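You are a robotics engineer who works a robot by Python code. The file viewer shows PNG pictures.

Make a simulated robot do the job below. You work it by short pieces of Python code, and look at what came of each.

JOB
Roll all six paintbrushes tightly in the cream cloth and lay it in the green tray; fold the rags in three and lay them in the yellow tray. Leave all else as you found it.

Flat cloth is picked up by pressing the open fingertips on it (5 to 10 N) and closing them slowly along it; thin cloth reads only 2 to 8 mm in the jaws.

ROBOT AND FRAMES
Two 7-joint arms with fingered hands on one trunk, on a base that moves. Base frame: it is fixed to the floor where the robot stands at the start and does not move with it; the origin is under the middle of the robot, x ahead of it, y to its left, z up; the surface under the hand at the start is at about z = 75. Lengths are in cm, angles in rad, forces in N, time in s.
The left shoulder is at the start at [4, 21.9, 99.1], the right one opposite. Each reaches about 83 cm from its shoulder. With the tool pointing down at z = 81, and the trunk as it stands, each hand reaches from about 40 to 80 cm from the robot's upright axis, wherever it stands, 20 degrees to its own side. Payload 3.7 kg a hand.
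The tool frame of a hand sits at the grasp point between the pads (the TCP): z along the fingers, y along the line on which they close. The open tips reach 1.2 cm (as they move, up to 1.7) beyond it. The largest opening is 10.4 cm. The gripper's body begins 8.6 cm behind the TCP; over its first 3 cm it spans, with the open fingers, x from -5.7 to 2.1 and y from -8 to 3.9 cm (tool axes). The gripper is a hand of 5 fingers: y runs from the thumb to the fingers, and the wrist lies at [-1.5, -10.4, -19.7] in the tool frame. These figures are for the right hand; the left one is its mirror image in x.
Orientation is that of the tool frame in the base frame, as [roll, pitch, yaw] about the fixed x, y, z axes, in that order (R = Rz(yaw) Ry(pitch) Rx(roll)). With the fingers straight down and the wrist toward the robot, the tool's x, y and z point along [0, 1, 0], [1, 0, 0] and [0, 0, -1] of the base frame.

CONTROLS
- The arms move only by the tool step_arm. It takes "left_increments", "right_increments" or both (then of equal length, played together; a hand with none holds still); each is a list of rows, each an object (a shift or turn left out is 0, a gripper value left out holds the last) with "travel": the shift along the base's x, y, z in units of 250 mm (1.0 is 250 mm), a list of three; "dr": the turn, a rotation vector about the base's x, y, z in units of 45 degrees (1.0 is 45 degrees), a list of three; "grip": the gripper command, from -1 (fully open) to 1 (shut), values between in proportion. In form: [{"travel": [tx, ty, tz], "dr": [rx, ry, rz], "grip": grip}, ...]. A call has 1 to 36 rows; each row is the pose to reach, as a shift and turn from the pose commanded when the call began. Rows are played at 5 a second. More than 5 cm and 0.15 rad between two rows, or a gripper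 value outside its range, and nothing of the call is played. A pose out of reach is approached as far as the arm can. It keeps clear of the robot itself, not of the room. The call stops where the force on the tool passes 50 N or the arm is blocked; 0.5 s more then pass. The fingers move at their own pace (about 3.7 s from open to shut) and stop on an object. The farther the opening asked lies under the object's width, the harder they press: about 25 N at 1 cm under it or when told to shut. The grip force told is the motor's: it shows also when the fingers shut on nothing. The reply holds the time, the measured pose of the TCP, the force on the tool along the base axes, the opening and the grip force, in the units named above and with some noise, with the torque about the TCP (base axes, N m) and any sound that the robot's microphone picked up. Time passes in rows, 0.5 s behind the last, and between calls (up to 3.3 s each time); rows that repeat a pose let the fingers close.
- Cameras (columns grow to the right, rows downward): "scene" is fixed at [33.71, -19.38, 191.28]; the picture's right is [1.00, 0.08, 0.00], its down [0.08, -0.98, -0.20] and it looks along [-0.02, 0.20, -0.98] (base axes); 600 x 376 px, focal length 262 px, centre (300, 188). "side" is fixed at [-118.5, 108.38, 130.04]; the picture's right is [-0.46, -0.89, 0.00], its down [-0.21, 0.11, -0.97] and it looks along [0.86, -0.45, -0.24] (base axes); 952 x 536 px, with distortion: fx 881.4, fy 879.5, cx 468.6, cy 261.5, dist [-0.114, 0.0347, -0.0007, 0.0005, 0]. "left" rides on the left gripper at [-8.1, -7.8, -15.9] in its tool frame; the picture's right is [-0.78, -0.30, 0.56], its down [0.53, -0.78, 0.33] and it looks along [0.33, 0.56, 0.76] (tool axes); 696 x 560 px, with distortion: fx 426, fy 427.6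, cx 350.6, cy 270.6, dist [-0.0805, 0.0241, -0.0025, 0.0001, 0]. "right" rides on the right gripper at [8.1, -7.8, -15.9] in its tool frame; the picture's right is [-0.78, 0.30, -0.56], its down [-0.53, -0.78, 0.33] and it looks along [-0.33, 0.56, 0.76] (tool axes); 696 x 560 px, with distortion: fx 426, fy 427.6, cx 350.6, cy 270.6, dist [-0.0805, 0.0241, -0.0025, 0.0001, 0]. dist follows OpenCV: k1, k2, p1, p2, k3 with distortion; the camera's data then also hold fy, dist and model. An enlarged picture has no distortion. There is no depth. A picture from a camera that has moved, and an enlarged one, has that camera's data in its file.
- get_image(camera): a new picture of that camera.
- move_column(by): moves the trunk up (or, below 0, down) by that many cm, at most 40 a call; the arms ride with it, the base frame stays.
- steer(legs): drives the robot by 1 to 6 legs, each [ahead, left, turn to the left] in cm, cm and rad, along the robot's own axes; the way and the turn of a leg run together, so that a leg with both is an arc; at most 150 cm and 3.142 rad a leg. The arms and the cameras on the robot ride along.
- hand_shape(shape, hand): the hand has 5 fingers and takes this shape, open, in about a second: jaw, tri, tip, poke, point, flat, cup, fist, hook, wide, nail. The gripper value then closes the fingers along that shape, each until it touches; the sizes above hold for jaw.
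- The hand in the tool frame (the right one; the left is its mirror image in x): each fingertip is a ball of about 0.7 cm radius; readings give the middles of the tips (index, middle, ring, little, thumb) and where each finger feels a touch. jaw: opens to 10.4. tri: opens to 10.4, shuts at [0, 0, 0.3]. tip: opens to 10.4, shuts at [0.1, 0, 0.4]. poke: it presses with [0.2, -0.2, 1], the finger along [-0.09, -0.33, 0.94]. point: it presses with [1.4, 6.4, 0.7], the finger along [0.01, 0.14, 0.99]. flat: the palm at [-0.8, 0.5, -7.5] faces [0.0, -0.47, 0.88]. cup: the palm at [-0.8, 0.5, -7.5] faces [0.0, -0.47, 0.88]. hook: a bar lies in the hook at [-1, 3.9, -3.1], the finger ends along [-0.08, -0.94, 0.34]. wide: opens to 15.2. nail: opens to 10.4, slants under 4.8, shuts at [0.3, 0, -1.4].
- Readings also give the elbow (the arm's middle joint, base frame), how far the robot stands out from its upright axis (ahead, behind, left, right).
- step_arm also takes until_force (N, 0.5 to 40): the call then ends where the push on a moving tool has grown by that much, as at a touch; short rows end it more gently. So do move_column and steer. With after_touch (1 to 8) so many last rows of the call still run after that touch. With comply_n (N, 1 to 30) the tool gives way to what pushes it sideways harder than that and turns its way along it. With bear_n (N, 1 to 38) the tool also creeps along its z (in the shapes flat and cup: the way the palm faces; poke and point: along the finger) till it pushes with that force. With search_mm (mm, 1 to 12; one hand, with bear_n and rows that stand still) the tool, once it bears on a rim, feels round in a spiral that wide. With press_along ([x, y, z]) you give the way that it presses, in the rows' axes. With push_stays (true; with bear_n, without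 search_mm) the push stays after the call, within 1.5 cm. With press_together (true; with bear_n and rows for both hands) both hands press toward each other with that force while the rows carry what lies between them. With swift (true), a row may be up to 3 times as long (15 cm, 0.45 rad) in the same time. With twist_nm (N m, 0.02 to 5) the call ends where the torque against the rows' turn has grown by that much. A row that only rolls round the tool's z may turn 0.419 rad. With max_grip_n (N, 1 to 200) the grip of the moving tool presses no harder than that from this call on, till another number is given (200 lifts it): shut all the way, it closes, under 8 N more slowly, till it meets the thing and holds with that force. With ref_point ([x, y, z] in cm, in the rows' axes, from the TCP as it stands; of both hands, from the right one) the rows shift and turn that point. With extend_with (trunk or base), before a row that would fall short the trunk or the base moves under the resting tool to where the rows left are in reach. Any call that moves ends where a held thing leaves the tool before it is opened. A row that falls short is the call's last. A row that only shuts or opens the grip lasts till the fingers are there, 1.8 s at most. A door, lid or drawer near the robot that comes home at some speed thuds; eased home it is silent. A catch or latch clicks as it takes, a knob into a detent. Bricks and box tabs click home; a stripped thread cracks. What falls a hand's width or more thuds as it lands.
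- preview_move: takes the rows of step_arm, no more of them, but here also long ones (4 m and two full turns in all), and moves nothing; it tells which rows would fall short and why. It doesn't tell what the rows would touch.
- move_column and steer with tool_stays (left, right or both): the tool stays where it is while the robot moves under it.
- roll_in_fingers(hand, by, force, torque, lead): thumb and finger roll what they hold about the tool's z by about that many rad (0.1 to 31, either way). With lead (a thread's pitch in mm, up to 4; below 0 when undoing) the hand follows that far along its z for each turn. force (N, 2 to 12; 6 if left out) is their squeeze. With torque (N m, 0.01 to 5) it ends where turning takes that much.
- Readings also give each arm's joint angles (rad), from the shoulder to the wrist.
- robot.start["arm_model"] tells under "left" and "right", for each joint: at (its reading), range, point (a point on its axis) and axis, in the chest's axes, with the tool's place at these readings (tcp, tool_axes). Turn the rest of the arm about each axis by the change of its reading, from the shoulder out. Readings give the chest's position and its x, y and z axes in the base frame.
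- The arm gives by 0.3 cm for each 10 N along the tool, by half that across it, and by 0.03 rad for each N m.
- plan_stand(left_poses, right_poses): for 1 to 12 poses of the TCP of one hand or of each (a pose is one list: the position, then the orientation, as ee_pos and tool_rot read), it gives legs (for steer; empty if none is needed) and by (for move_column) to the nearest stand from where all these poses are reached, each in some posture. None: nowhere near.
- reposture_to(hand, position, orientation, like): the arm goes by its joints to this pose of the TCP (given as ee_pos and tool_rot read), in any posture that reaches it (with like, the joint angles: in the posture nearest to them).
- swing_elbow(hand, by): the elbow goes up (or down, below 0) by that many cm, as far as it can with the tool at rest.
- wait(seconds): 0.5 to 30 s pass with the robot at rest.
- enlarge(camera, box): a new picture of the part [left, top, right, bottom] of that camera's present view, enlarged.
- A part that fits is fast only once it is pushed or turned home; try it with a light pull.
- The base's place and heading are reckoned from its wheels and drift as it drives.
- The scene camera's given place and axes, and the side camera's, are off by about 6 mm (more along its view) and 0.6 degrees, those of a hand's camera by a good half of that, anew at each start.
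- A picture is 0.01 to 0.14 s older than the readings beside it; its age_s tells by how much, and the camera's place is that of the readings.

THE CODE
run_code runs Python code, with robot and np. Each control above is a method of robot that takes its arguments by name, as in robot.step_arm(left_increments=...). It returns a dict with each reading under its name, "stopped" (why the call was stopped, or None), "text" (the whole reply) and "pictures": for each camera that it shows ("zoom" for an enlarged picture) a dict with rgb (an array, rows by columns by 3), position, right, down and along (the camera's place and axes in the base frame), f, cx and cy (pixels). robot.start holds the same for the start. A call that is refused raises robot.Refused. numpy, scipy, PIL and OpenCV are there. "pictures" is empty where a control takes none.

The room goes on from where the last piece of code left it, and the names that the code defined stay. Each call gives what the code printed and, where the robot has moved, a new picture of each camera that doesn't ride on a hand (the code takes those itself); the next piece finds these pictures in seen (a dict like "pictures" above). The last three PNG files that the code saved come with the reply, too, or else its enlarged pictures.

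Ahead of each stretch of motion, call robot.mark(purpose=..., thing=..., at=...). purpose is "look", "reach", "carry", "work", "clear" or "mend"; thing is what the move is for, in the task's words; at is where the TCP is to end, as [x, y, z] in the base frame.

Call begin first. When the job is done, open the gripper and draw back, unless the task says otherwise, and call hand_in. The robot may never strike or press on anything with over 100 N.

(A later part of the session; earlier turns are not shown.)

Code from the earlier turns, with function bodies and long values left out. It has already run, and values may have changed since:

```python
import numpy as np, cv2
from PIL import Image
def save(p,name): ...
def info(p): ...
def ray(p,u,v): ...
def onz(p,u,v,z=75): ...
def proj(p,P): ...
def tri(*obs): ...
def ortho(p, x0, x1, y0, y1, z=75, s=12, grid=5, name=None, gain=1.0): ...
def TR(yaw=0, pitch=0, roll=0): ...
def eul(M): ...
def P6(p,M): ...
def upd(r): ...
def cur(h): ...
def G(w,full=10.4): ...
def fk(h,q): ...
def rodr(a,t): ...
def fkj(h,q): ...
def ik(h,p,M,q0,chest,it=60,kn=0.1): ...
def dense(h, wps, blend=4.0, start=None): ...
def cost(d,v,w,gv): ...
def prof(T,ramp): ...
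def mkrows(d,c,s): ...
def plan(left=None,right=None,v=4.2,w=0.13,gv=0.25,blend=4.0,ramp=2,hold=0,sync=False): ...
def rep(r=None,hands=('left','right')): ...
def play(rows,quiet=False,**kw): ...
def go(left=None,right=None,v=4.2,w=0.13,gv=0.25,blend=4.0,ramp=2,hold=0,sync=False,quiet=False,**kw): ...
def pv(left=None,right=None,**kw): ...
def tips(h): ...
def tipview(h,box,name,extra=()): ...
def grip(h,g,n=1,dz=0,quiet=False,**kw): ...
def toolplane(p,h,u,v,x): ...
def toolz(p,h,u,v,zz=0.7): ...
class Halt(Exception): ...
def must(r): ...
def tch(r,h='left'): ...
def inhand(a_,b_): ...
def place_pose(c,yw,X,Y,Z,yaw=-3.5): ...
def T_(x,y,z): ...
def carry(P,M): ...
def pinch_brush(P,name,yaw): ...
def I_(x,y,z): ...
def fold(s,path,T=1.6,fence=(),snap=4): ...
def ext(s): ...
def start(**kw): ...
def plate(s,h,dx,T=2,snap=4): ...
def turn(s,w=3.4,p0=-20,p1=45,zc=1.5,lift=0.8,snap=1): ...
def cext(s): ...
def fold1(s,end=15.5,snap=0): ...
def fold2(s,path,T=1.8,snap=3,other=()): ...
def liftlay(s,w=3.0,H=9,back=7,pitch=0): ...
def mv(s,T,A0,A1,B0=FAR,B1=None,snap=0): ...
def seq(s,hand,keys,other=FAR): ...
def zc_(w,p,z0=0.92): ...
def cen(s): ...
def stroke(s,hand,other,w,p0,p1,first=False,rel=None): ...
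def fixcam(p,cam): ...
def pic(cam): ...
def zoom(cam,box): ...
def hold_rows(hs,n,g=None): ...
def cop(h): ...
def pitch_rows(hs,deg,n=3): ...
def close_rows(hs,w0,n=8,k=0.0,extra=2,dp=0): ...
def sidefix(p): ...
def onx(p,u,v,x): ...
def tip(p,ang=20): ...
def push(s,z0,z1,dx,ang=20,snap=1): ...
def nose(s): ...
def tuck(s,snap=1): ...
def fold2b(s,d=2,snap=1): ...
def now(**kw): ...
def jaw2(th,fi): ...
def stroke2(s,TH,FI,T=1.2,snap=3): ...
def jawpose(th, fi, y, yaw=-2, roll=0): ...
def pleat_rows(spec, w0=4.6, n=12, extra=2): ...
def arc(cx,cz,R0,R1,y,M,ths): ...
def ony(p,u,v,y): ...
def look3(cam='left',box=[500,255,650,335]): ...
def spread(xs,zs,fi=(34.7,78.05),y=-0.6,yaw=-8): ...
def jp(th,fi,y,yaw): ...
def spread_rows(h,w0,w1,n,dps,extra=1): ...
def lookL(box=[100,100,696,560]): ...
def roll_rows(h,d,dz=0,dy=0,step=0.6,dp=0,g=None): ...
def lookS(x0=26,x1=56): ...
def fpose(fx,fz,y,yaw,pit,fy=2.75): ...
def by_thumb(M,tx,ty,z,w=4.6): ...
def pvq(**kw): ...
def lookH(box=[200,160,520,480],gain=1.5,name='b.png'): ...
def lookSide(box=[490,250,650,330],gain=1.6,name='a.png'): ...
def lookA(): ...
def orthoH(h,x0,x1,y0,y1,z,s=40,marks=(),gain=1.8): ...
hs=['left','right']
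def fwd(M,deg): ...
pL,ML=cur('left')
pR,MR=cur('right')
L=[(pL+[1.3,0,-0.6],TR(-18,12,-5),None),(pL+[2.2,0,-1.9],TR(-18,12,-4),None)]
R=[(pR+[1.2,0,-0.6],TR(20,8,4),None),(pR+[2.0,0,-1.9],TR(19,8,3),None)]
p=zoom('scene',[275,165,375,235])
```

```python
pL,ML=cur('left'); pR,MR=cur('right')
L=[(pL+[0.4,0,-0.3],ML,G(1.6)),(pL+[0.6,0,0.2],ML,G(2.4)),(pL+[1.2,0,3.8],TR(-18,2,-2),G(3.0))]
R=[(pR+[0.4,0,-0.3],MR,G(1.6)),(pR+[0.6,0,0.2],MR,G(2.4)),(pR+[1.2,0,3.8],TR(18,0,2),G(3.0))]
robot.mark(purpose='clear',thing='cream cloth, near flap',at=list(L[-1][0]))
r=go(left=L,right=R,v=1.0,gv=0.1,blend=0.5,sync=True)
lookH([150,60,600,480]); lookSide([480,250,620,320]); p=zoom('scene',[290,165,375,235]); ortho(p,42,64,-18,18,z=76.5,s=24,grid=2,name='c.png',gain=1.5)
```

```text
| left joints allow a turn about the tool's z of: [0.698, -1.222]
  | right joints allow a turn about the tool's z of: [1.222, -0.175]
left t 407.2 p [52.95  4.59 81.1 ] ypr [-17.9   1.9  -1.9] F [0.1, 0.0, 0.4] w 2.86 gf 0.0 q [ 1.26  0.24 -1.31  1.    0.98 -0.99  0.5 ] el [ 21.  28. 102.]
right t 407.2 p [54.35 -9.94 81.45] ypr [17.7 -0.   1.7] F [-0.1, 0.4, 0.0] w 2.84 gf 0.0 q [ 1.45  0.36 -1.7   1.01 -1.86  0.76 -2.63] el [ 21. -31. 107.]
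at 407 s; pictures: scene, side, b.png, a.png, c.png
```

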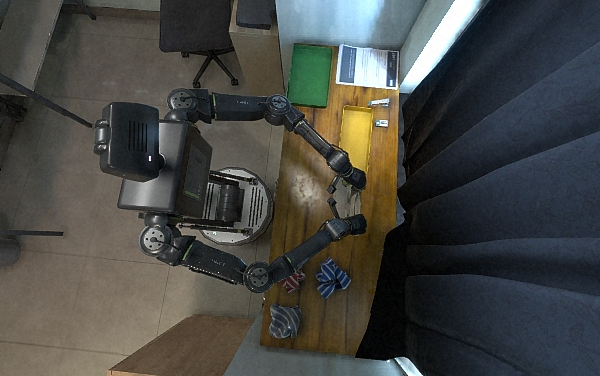

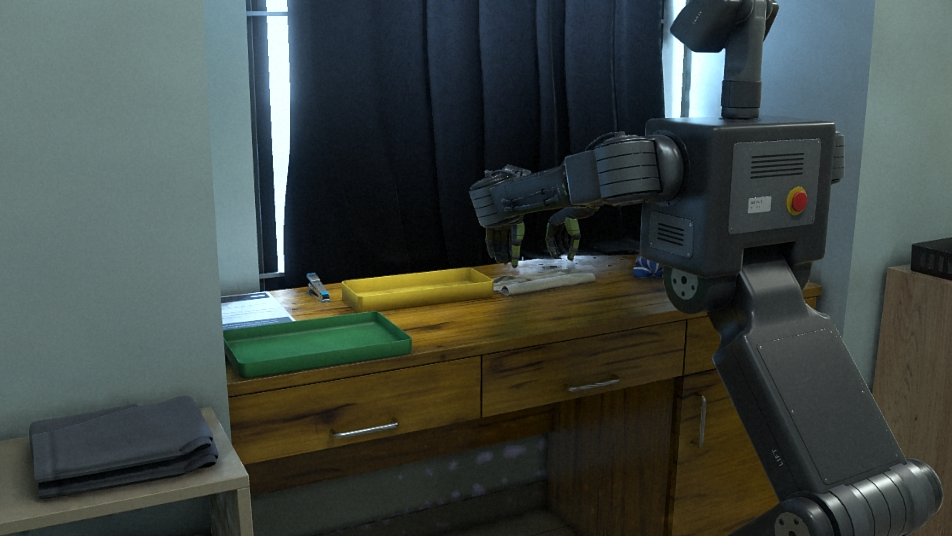

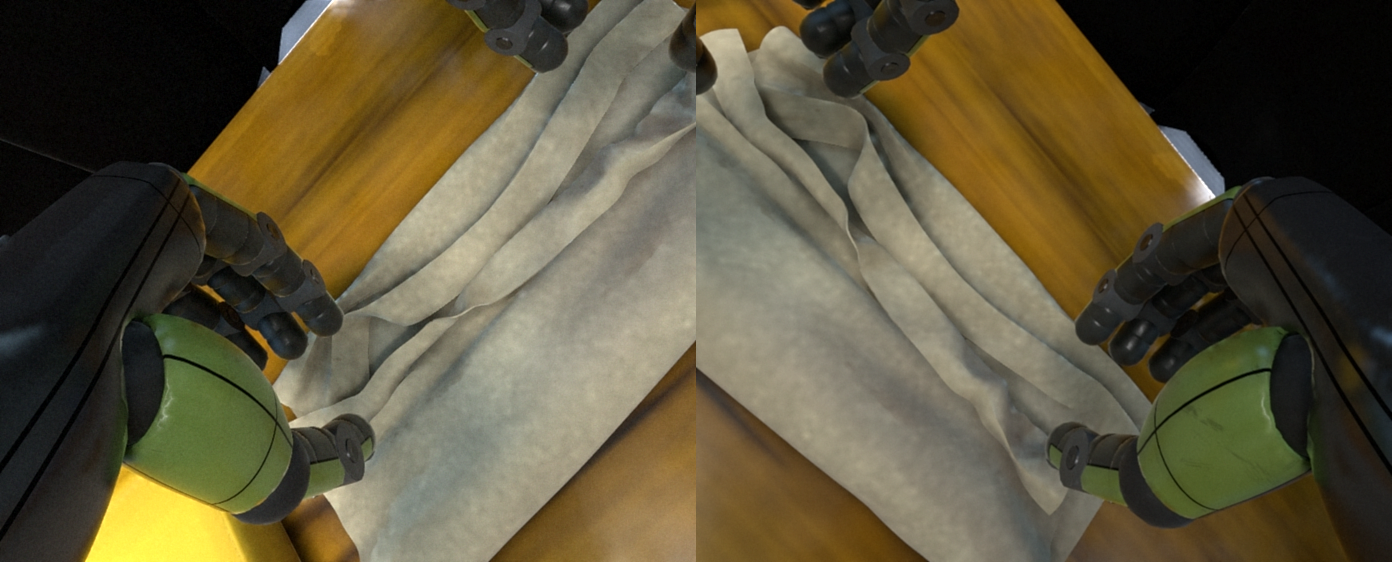

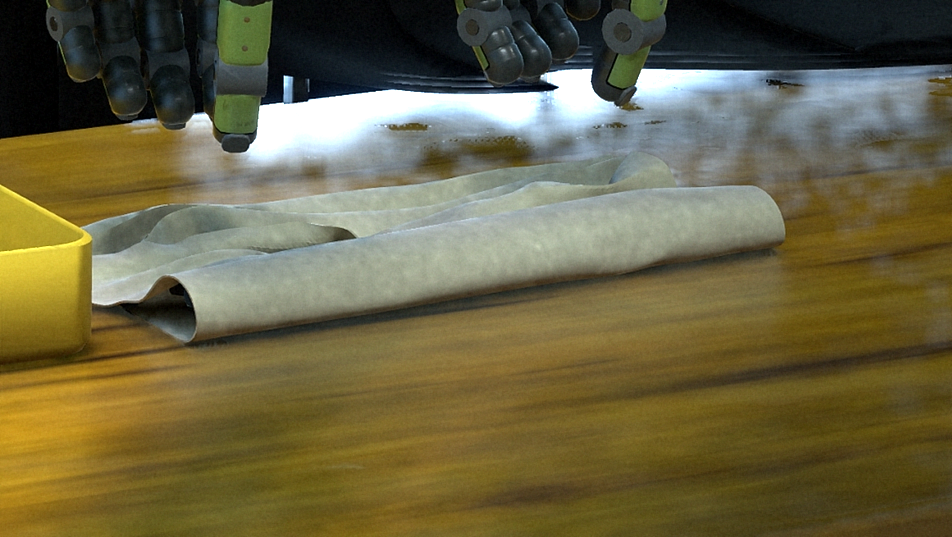

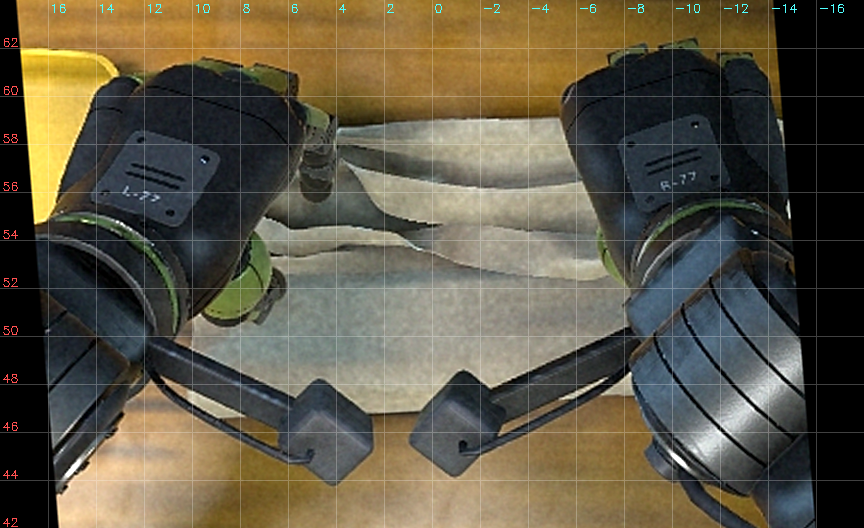

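```python
PL=pic('left'); PR=pic('right'); PS=zoom('scene',[310,175,370,240])
a=ortho(PL,48,62,-15,11,z=76.0,s=44,grid=1,gain=1.8); b=ortho(PR,48,62,-15,11,z=76.2,s=44,grid=1,gain=1.8)
Image.fromarray(np.vstack([a,b])).save('a.png')
def zp(h,P,half=70):
    p=pic(h); uv=proj(p,P); return zoom(h,[uv[0]-half*1.24,uv[1]-half,uv[0]+half*1.24,uv[1]+half])
z1=zp('right',[56.5,5,76.5]); z2=zp('left',[55.5,4,76.2]); z3=zp('right',[56.5,-10,76.5]); z4=zp('left',[56,-11,76.3])
g=lambda z:np.clip(np.asarray(z['rgb']).astype(float)*1.9,0,255).astype(np.uint8)
Image.fromarray(np.hstack([g(z2),g(z1)])).save('b.png'); Image.fromarray(np.hstack([g(z4),g(z3)])).save('c.png')
```

```text
at 407 s; pictures: a.png, b.png, c.png
```

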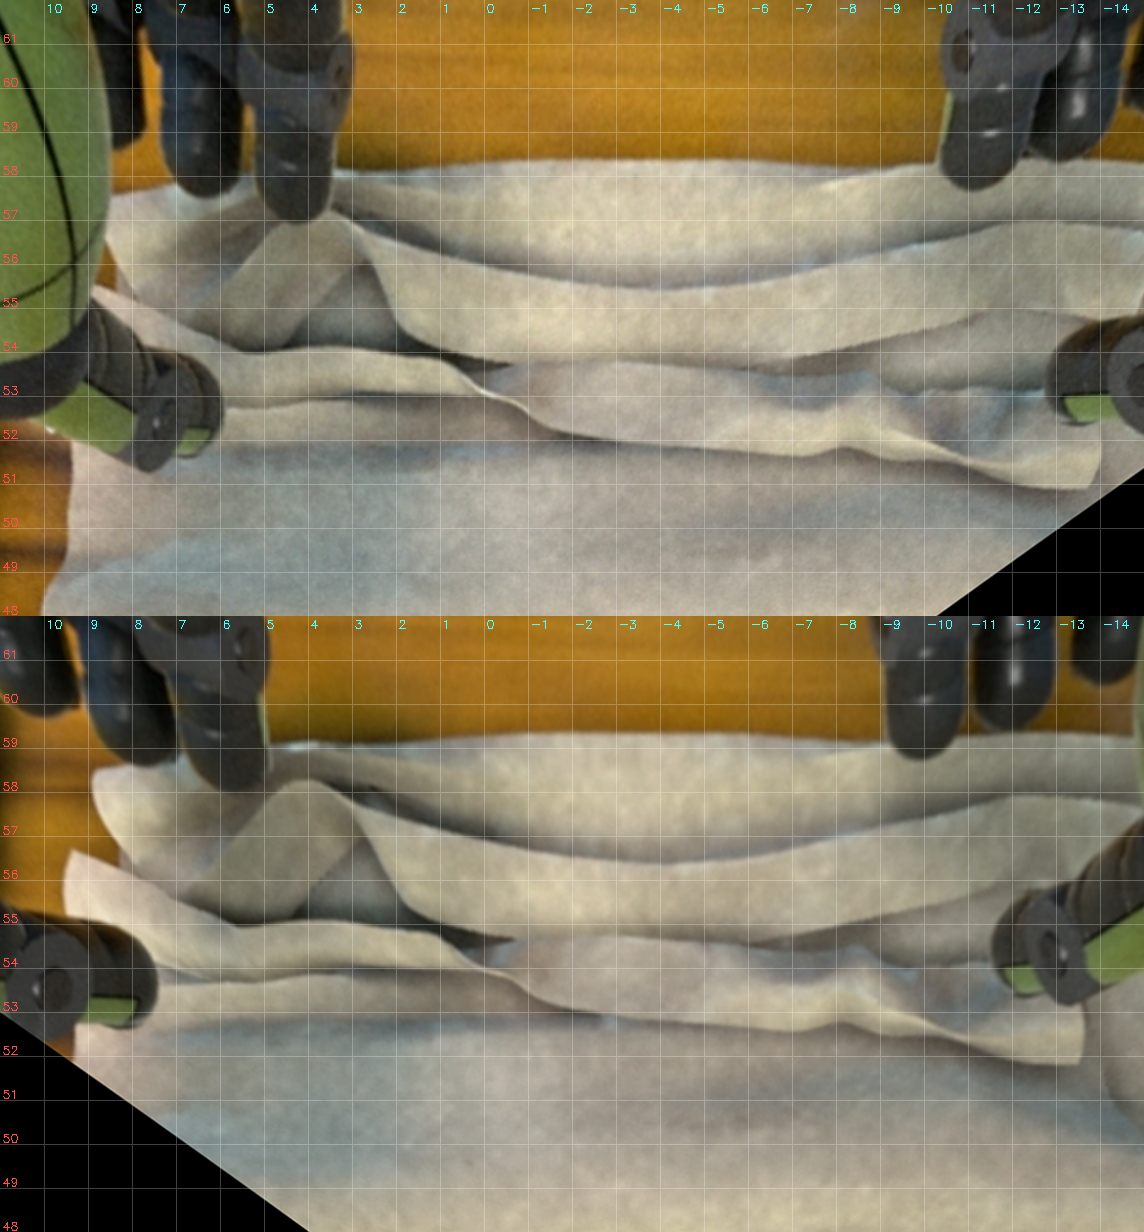

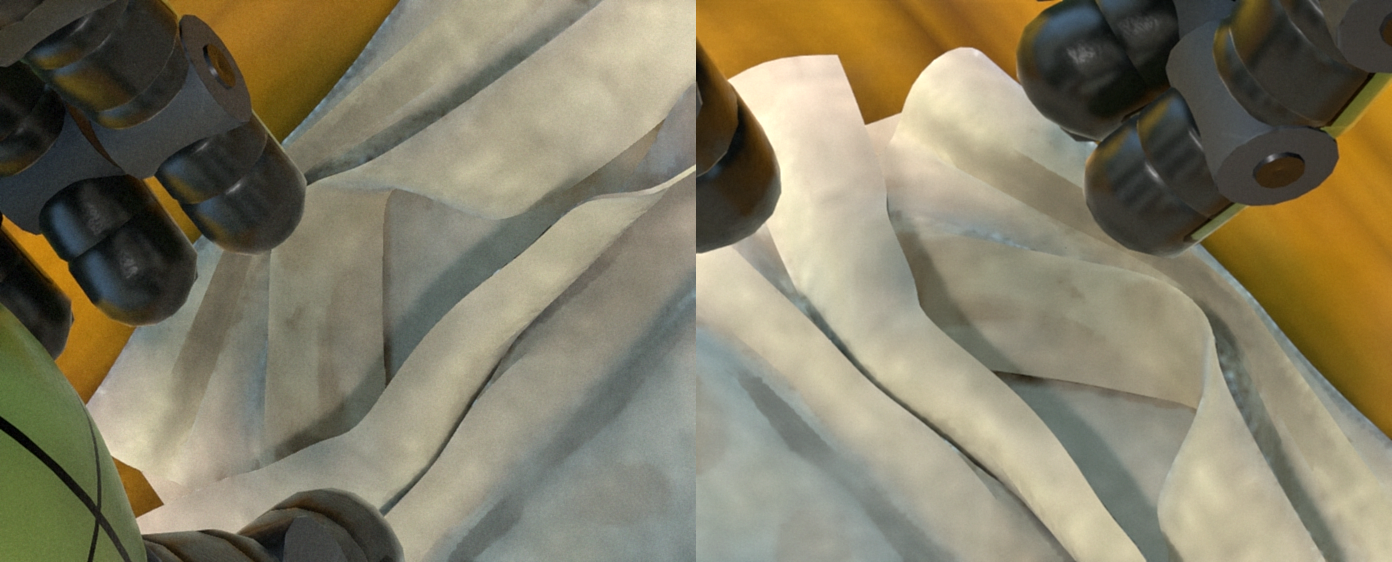

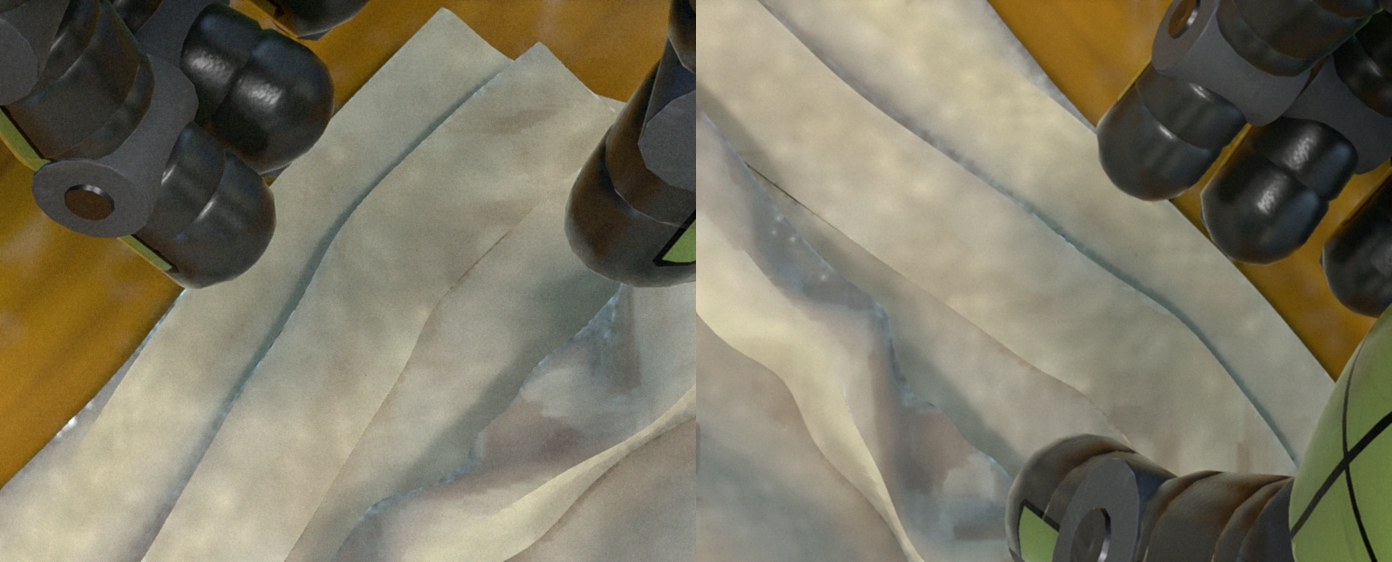

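```python
ML=TR(-18,-3,-2); MR=TR(17,-4,2)
L=[(np.array([56.6,3.8,79.8]),ML,G(2.8)),(np.array([57.15,3.7,78.3]),ML,G(2.8))]
R=[(np.array([57.7,-10.8,80.2]),MR,G(2.8)),(np.array([58.2,-10.95,78.6]),MR,G(2.8))]
print(pvq(left=L+[(np.array([57.9,3.5,76.3]),ML,None)],right=R+[(np.array([58.4,-10.9,76.6]),MR,None)],v=1.2,sync=True))
robot.mark(purpose='reach',thing='cream cloth, far flap',at=[57.15,3.7,76.3])
r=go(left=L,right=R,v=1.2,blend=1,sync=True)
a=orthoH('left',50,63,-3,11,76.0,marks=tips('left')); b=orthoH('right',50,63,-17,-3,76.2,marks=tips('right'))
Image.fromarray(np.hstack([a,b])).save('c.png'); lookH(); lookSide([480,250,620,320])
```

```text
9 rows: every row is in reach
  | left joints allow a turn about the tool's z of: [0.175, -0.698]
  | right joints allow a turn about the tool's z of: [1.047, 0.0]
left t 409.6 p [57.19  3.62 78.22] ypr [-18.3  -3.1  -2.4] F [0.2, -0.2, 0.4] w 2.83 gf 0.0 q [ 1.24  0.1  -1.28  0.68  1.   -0.78  0.32] el [ 21.  23. 101.]
right t 409.6 p [ 58.14 -10.86  78.56] ypr [17.3 -3.9  1.9] F [0.0, 0.3, 0.3] w 2.81 gf 0.0 q [ 1.36  0.26 -1.65  0.74 -1.78  0.63 -2.84] el [ 21. -28. 105.]
at 410 s; pictures: scene, side, c.png, b.png, a.png
```

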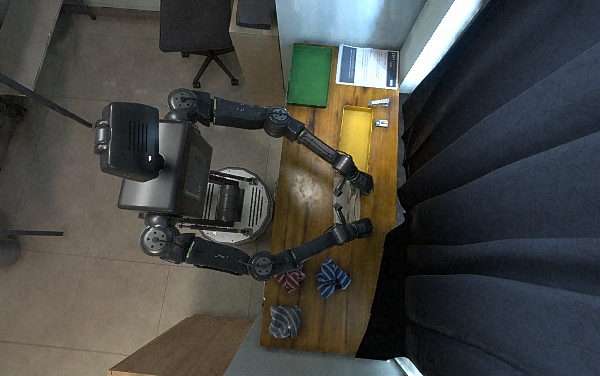

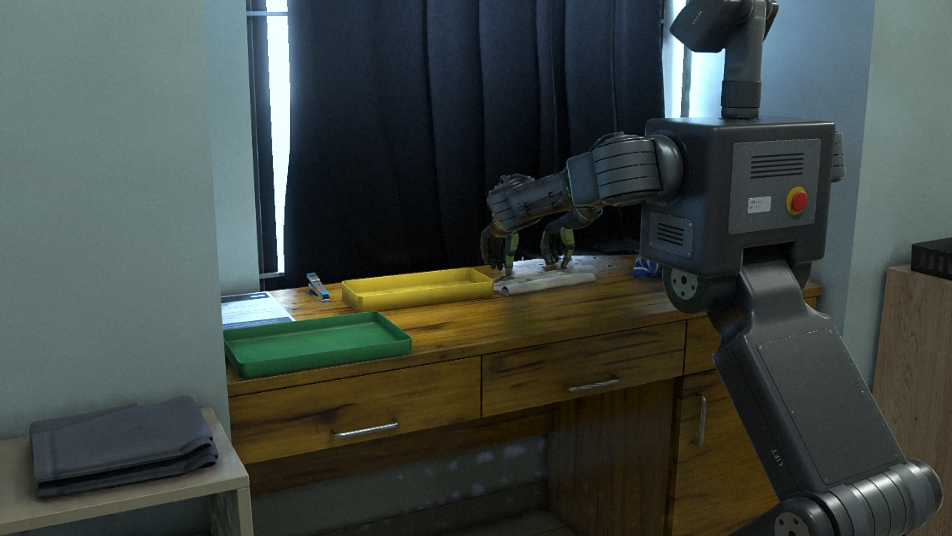

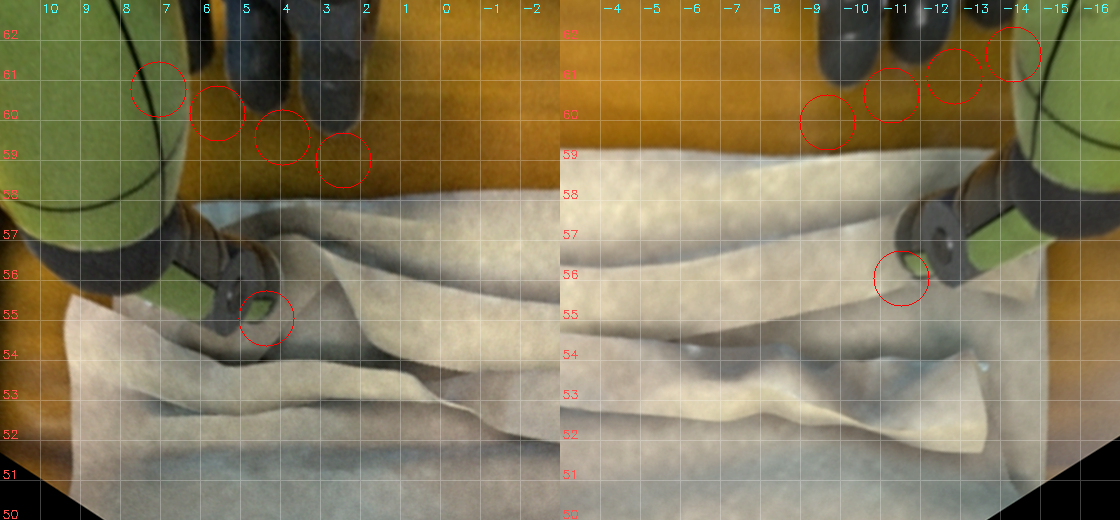

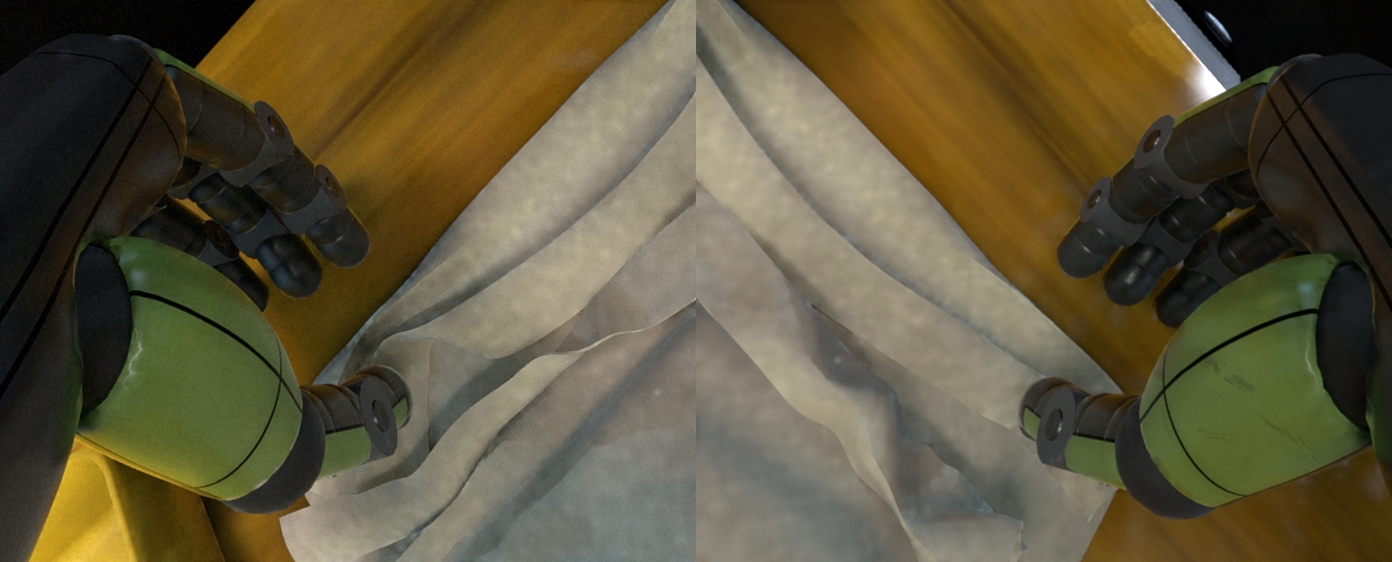

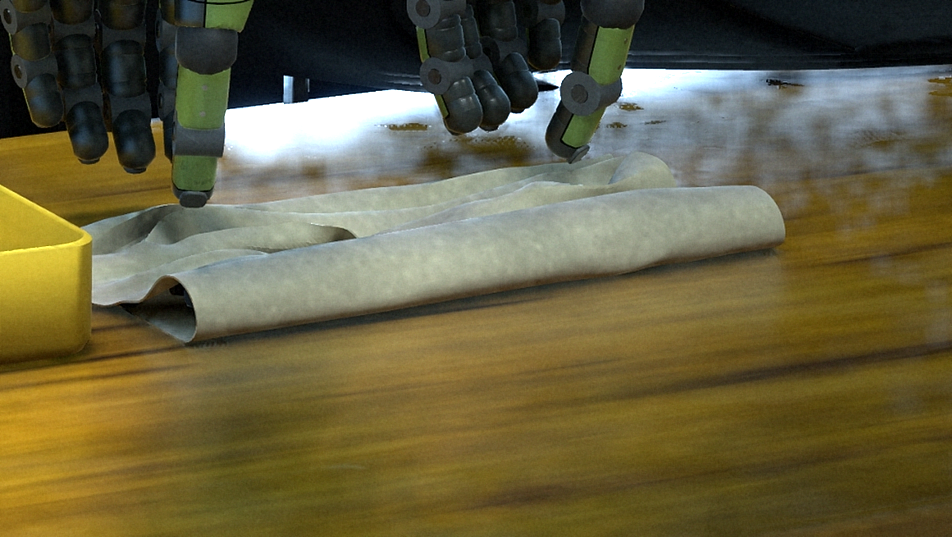

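```python
ML=TR(-18,0.5,-2); MR=TR(16,-1,2)
L=[(np.array([57.25,3.65,76.35]),ML,G(2.8))]; R=[(np.array([58.3,-11.3,76.68]),MR,G(2.8))]
L2=[(np.array([57.55,3.55,76.27]),ML,G(1.4)),(np.array([57.8,3.5,76.2]),ML,G(0))]
R2=[(np.array([58.3,-11.3,76.6]),MR,G(1.4)),(np.array([58.3,-11.3,76.52]),MR,G(0))]
s=pvq(left=L+L2,right=R+R2,v=1.0,sync=True); print(s)
if 'every row' in s:
    r=must(go(left=L,right=R,v=0.8,sync=True,until_force=5))
    robot.mark(purpose='work',thing='cream cloth, far flap',at=[57.8,3.5,76.2])
    r=go(left=L2,right=R2,v=0.8,gv=0.06,blend=0.1,sync=True,hold=2,max_grip_n=8)
    r=play(hold_rows(hs,3,1.0),max_grip_n=15)
    for h in hs: tch(r,h)
lookH(); lookSide([480,250,620,320])
```

```text
6 rows: every row is in reach
  | left joints allow a turn about the tool's z of: [0.0, -0.524]
  | right joints allow a turn about the tool's z of: [0.698, 0.0]
left t 411.7 p [57.27  3.7  76.37] ypr [-18.    0.5  -1.6] F [0.2, -0.2, 0.5] w 2.83 gf 0.1 q [ 1.25 -0.   -1.25  0.46  1.06 -0.78  0.19] el [ 21.  20. 102.]
right t 411.7 p [ 58.3  -11.26  76.71] ypr [16.2 -0.9  2.4] F [-0.2, 0.2, 0.3] w 2.81 gf 0.0 q [ 1.33  0.18 -1.61  0.57 -1.7   0.66 -2.97] el [ 21. -26. 104.]
  | left joints allow a turn about the tool's z of: [0.0, -0.349]
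  | right joints allow a turn about the tool's z of: [0.698, 0.0]
left t 415.5 p [57.89  3.49 76.2 ] ypr [-17.9   0.8  -2.2] F [-0.2, -0.1, 0.1] w 0.49 gf 7.5 q [ 1.28 -0.12 -1.19  0.21  1.14 -0.74  0.  ] el [ 21.  16. 103.]
right t 415.5 p [ 58.37 -11.33  76.5 ] ypr [15.7 -0.8  2. ] F [0.1, 0.3, 0.8] w 0.63 gf 8.1 q [ 1.33  0.17 -1.62  0.56 -1.7   0.66 -2.96] el [ 21. -25. 104.]
  | left joints allow a turn about the tool's z of: [0.0, -0.349]
  | right joints allow a turn about the tool's z of: [0.698, 0.0]
left t 416.7 p [57.89  3.48 76.19] ypr [-17.9   0.8  -2.2] F [0.0, -0.1, 0.3] w 0.16 gf 14.8 q [ 1.28 -0.12 -1.19  0.21  1.14 -0.74  0.  ] el [ 21.  16. 103.]
right t 416.7 p [ 58.36 -11.33  76.48] ypr [15.7 -0.7  2. ] F [0.0, 0.4, 0.6] w 0.34 gf 14.9 q [ 1.33  0.17 -1.62  0.56 -1.7   0.66 -2.96] el [ 21. -25. 104.]
  tips [[-0.67, 0.81, 0.42], [1.12, 0.63, 0.29], [2.85, 0.21, -0.02], [4.19, 0.42, -1.21], [-0.12, -0.47, 0.18]] touch None
  tips [[0.49, 0.85, 0.29], [-1.15, 0.72, 0.2], [-2.77, 0.54, -0.03], [-4.35, 0.68, -1.2], [-0.09, 0.18, -0.06]] touch None
at 417 s; pictures: scene, side, b.png, a.png
```

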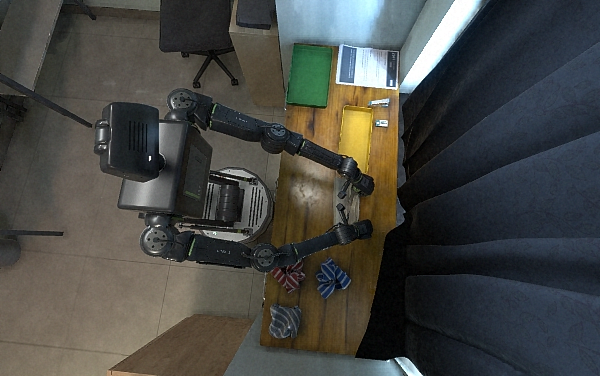

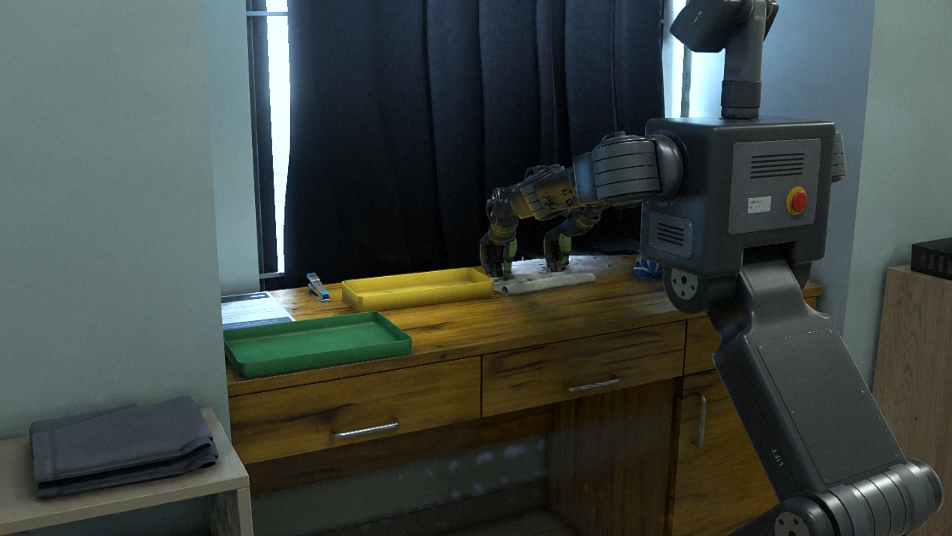

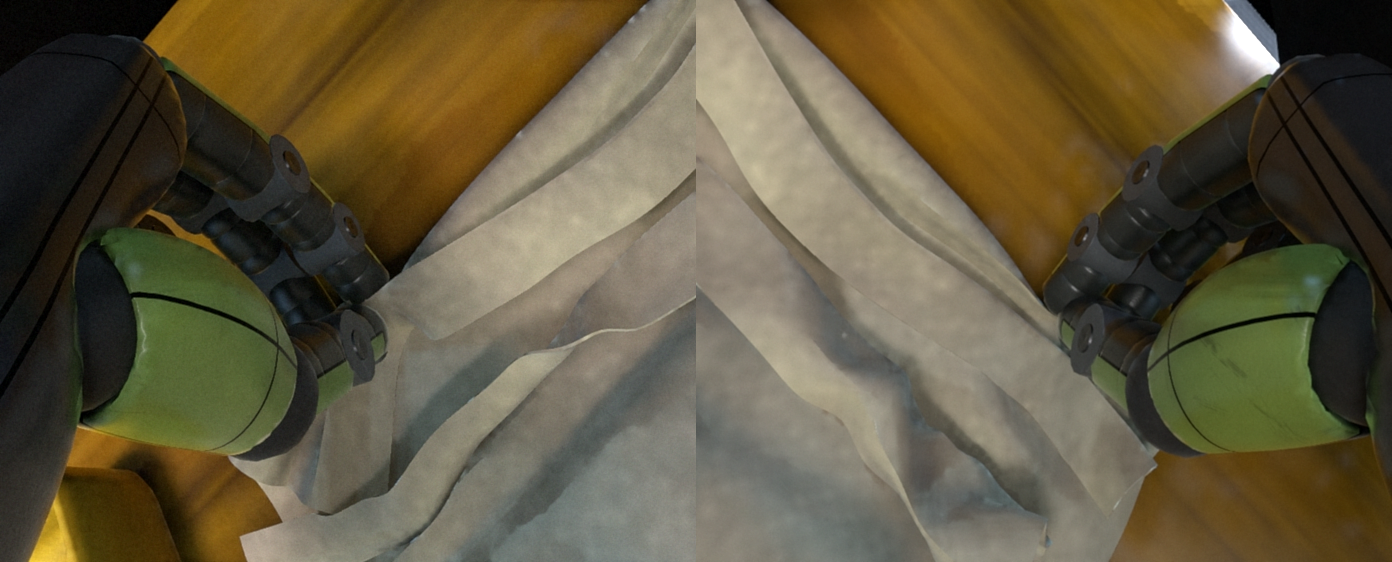

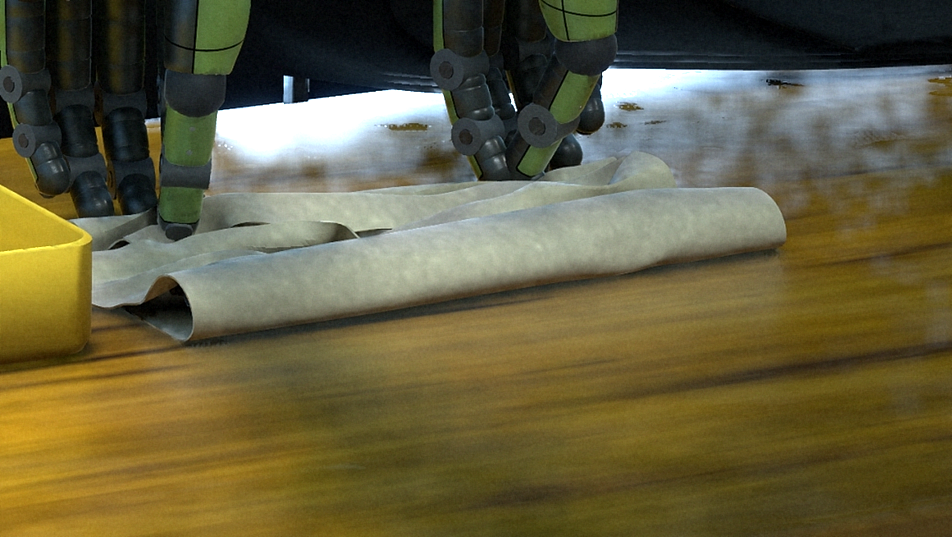

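```python
pL,ML=cur('left'); pR,MR=cur('right')
L=[(pL+[-0.9,0,2.4],TR(-18,-2,-2),None)]; R=[(pR+[-0.9,0,2.4],TR(16,-3,2),None)]
robot.mark(purpose='work',thing='cream cloth, far flap over the brushes',at=list(L[-1][0]))
r=go(left=L,right=R,v=0.7,sync=True)
for h in hs: tch(r,h)
lookH(); lookSide([480,250,620,320])
```

```text
STOPPED: stopped in row 5 (right hand): the held thing left the tool; the commanded pose is now the measured one
  | left joints allow a turn about the tool's z of: [0.175, -0.698]
  | right joints allow a turn about the tool's z of: [1.047, 0.0]
  | stopped in row 5 (right hand): the held thing left the tool; the commanded pose is now the measured one
left t 418.1 p [56.92  3.51 78.21] ypr [-17.9  -1.3  -2. ] F [-0.2, -0.4, 0.2] w 0.13 gf 14.4 q [ 1.27  0.09 -1.34  0.65  1.06 -0.79  0.33] el [ 21.  23. 102.]
right t 418.1 p [ 57.53 -11.4   78.55] ypr [16.1 -2.6  1.7] F [0.4, 0.4, 0.1] w 0.0 gf 2.5 q [ 1.38  0.28 -1.67  0.78 -1.8   0.65 -2.78] el [ 21. -29. 105.]
  tips [[-0.67, 0.81, 0.42], [1.12, 0.63, 0.29], [2.85, 0.21, -0.02], [4.27, 0.31, -1.19], [-0.12, -0.47, 0.18]] touch None
  tips [[0.64, 0.76, 0.42], [-1.09, 0.37, 0.34], [-2.82, 0.03, 0.04], [-4.23, 0.3, -1.21], [-0.11, -0.27, 0.29]] touch None
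at 418 s; pictures: scene, side, b.png, a.png
```

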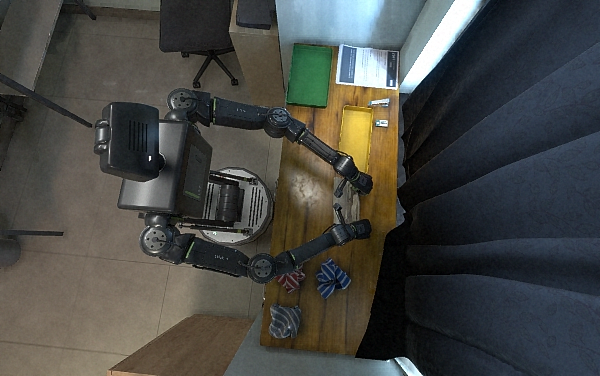

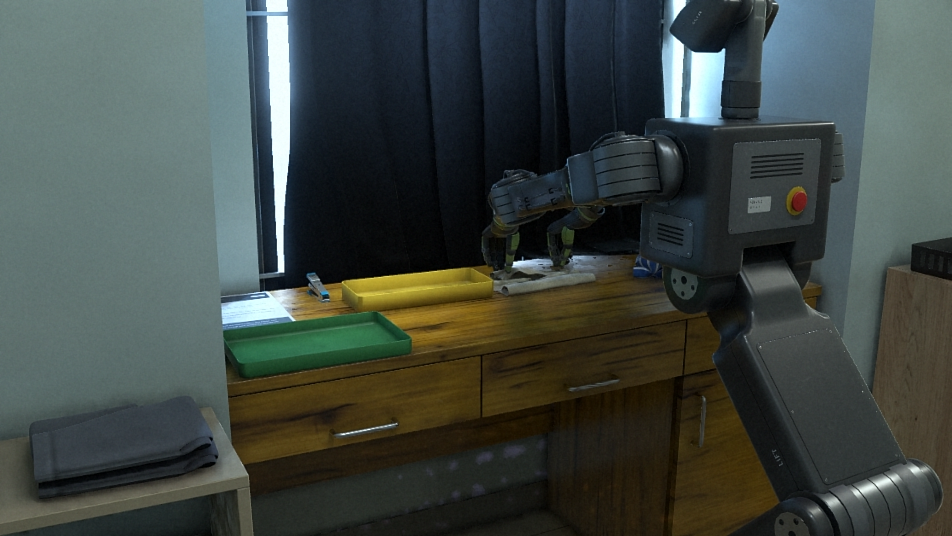

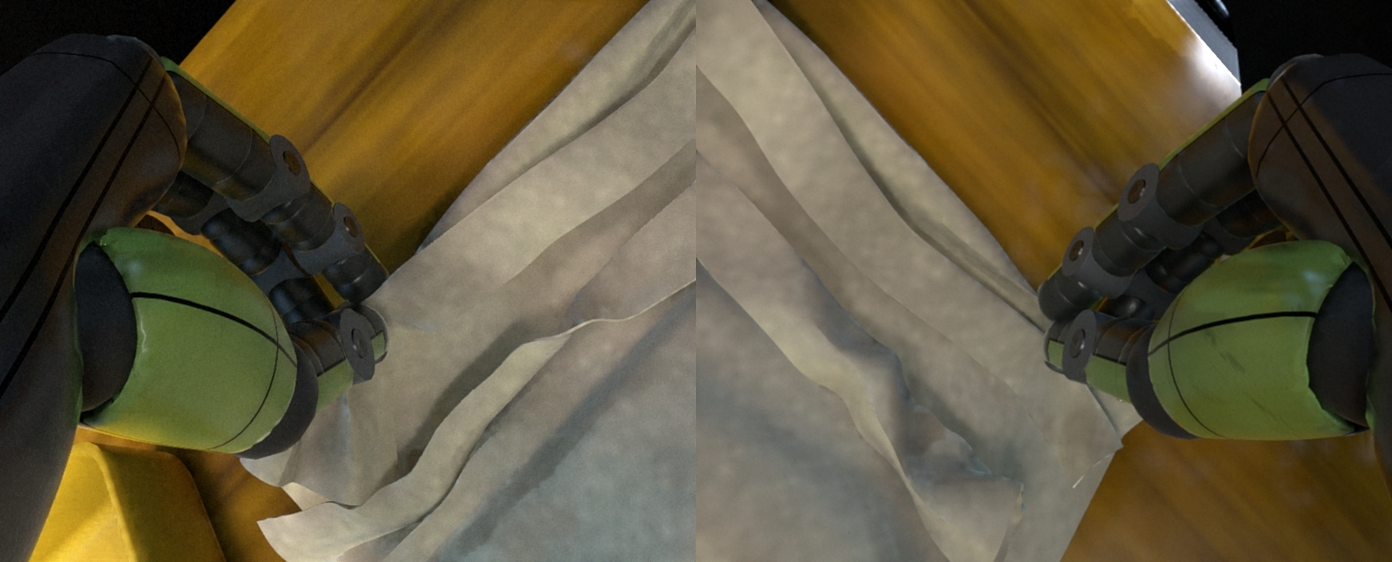

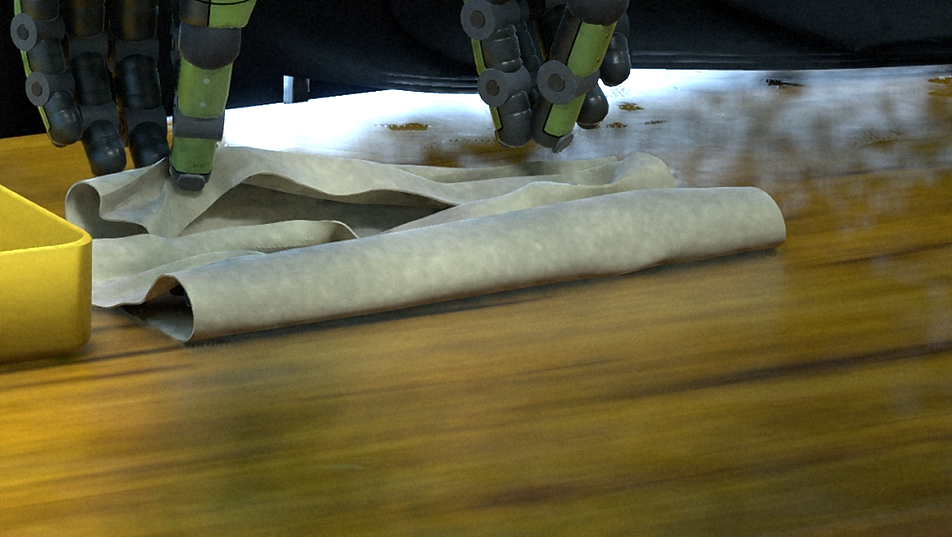

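```python
pL,ML=cur('left'); pR,MR=cur('right')
L=[(pL+[-1.6,0.2,3.4],TR(-18,-3,-2),None)]; R=[(pR+[-1.0,-0.8,2.6],TR(16,-4,2),G(3.5))]
robot.mark(purpose='mend',thing='cream cloth, far flap',at=list(L[-1][0]))
r=go(left=L,right=R,v=0.7,gv=0.15,sync=True)
for h in hs: tch(r,h)
lookH([150,100,560,480]); lookSide([480,250,620,320]); p=zoom('scene',[290,165,375,235]); ortho(p,42,64,-18,18,z=76.5,s=24,grid=2,name='c.png',gain=1.5)
```

```text
| left joints allow a turn about the tool's z of: [0.698, -1.047]
  | right joints allow a turn about the tool's z of: [1.222, 0.0]
left t 421.0 p [55.34  3.64 81.58] ypr [-18.   -2.9  -2. ] F [-0.2, -0.2, 0.1] w 0.13 gf 14.6 q [ 1.29  0.21 -1.35  0.92  0.97 -0.87  0.5 ] el [ 21.  26. 103.]
right t 421.0 p [ 56.48 -12.19  81.17] ypr [16.1 -4.1  2. ] F [-0.1, 0.2, 0.2] w 3.64 gf 0.2 q [ 1.43  0.38 -1.69  0.96 -1.87  0.67 -2.66] el [ 21. -32. 107.]
  tips [[-0.67, 0.81, 0.42], [1.12, 0.63, 0.29], [2.85, 0.21, -0.02], [4.27, 0.31, -1.19], [-0.12, -0.47, 0.18]] touch None
  tips [[0.5, 2.51, 0.36], [-1.12, 2.48, 0.42], [-2.81, 2.52, -0.04], [-4.3, 2.62, -1.23], [-0.06, -2.6, 0.29]] touch None
at 421 s; pictures: scene, side, b.png, a.png, c.png
```

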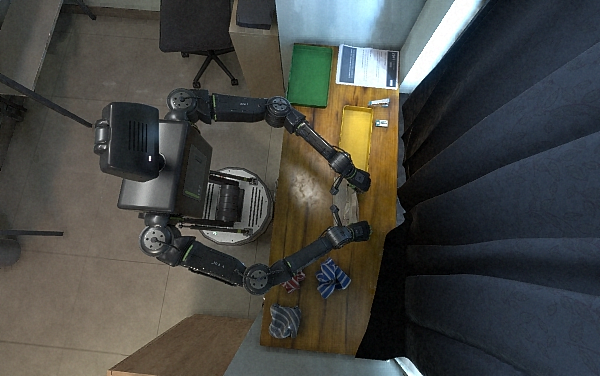

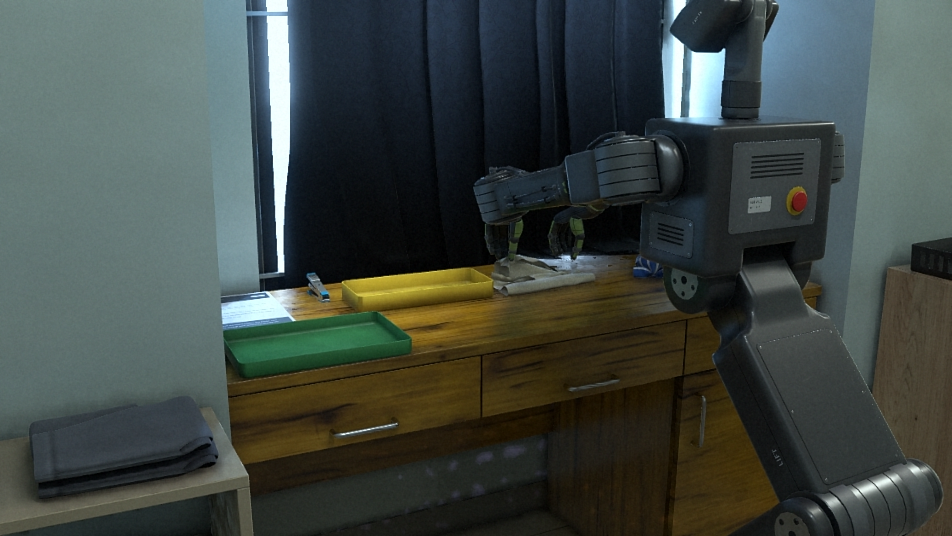

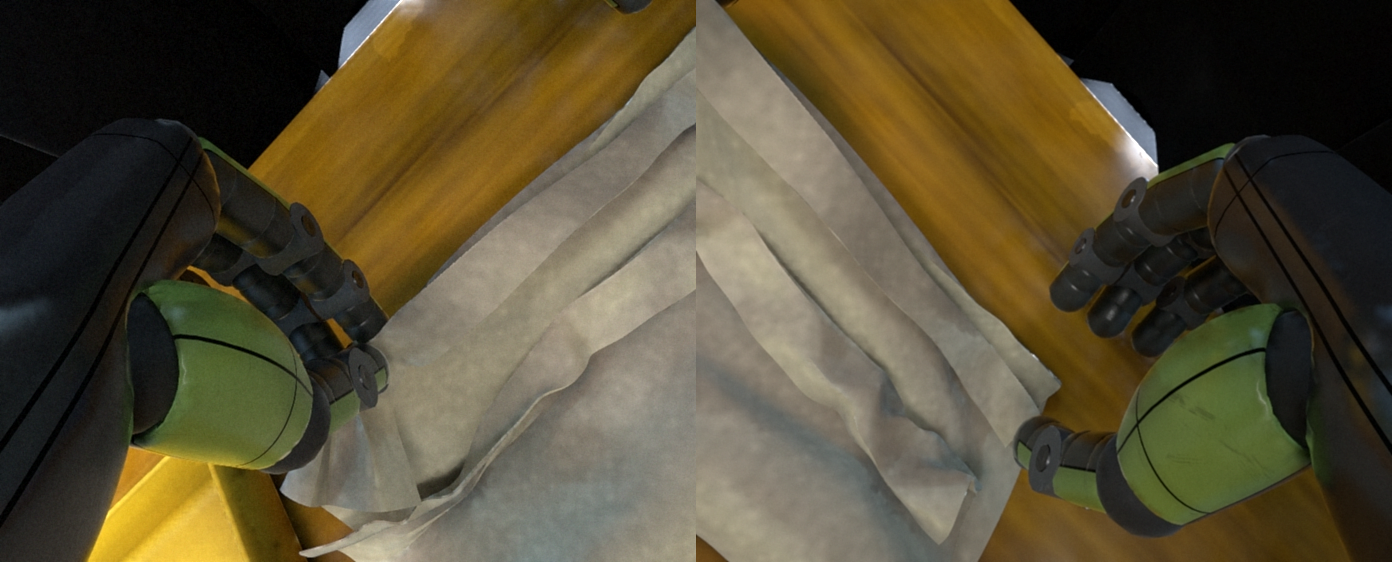

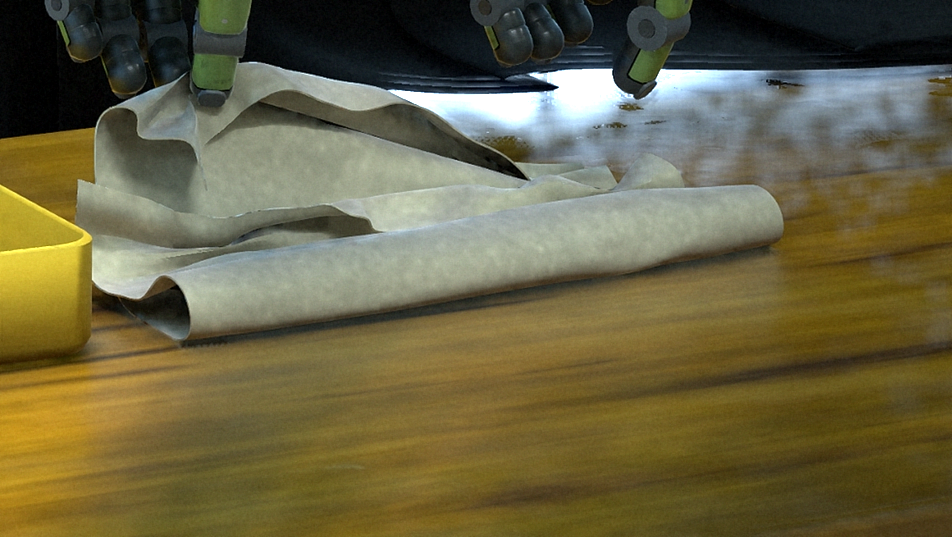

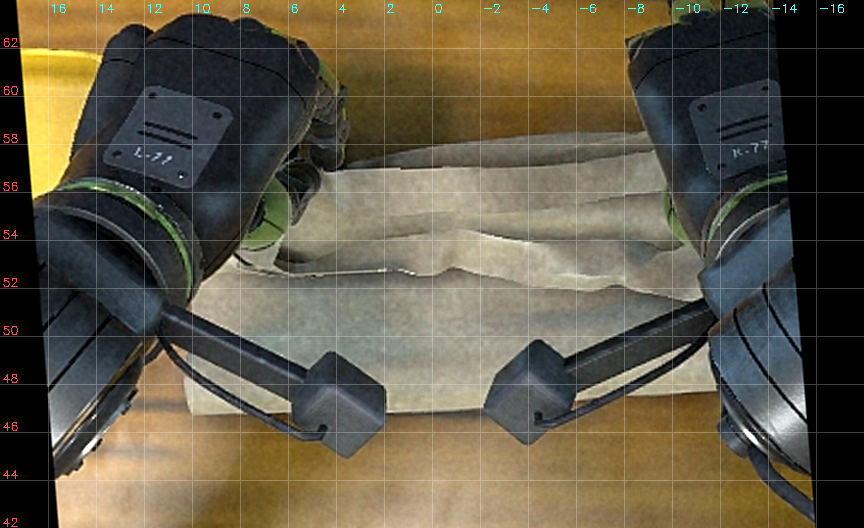

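```python
pL,ML=cur('left')
L=[(pL+[-2.0,0.2,0.9],TR(-18,-3,-2),None),(pL+[-4.8,0.4,0.9],TR(-18,-3,-2),None)]
robot.mark(purpose='work',thing='cream cloth, far flap over the brushes',at=list(L[-1][0]))
r=go(left=L,v=0.7,blend=1)
lookH([100,60,600,520]); lookSide([480,250,620,320]); p=zoom('scene',[290,165,375,235]); ortho(p,42,64,-18,18,z=76.5,s=24,grid=2,name='c.png',gain=1.5)
```

```text
| left joints allow a turn about the tool's z of: [1.222, -1.571]
left t 423.5 p [50.55  4.09 82.46] ypr [-18.   -2.9  -2. ] F [0.1, -0.5, 0.0] w 0.13 gf 14.8 q [ 1.27  0.36 -1.38  1.26  0.87 -0.97  0.7 ] el [ 20.  31. 103.]
at 424 s; pictures: scene, side, b.png, a.png, c.png
```

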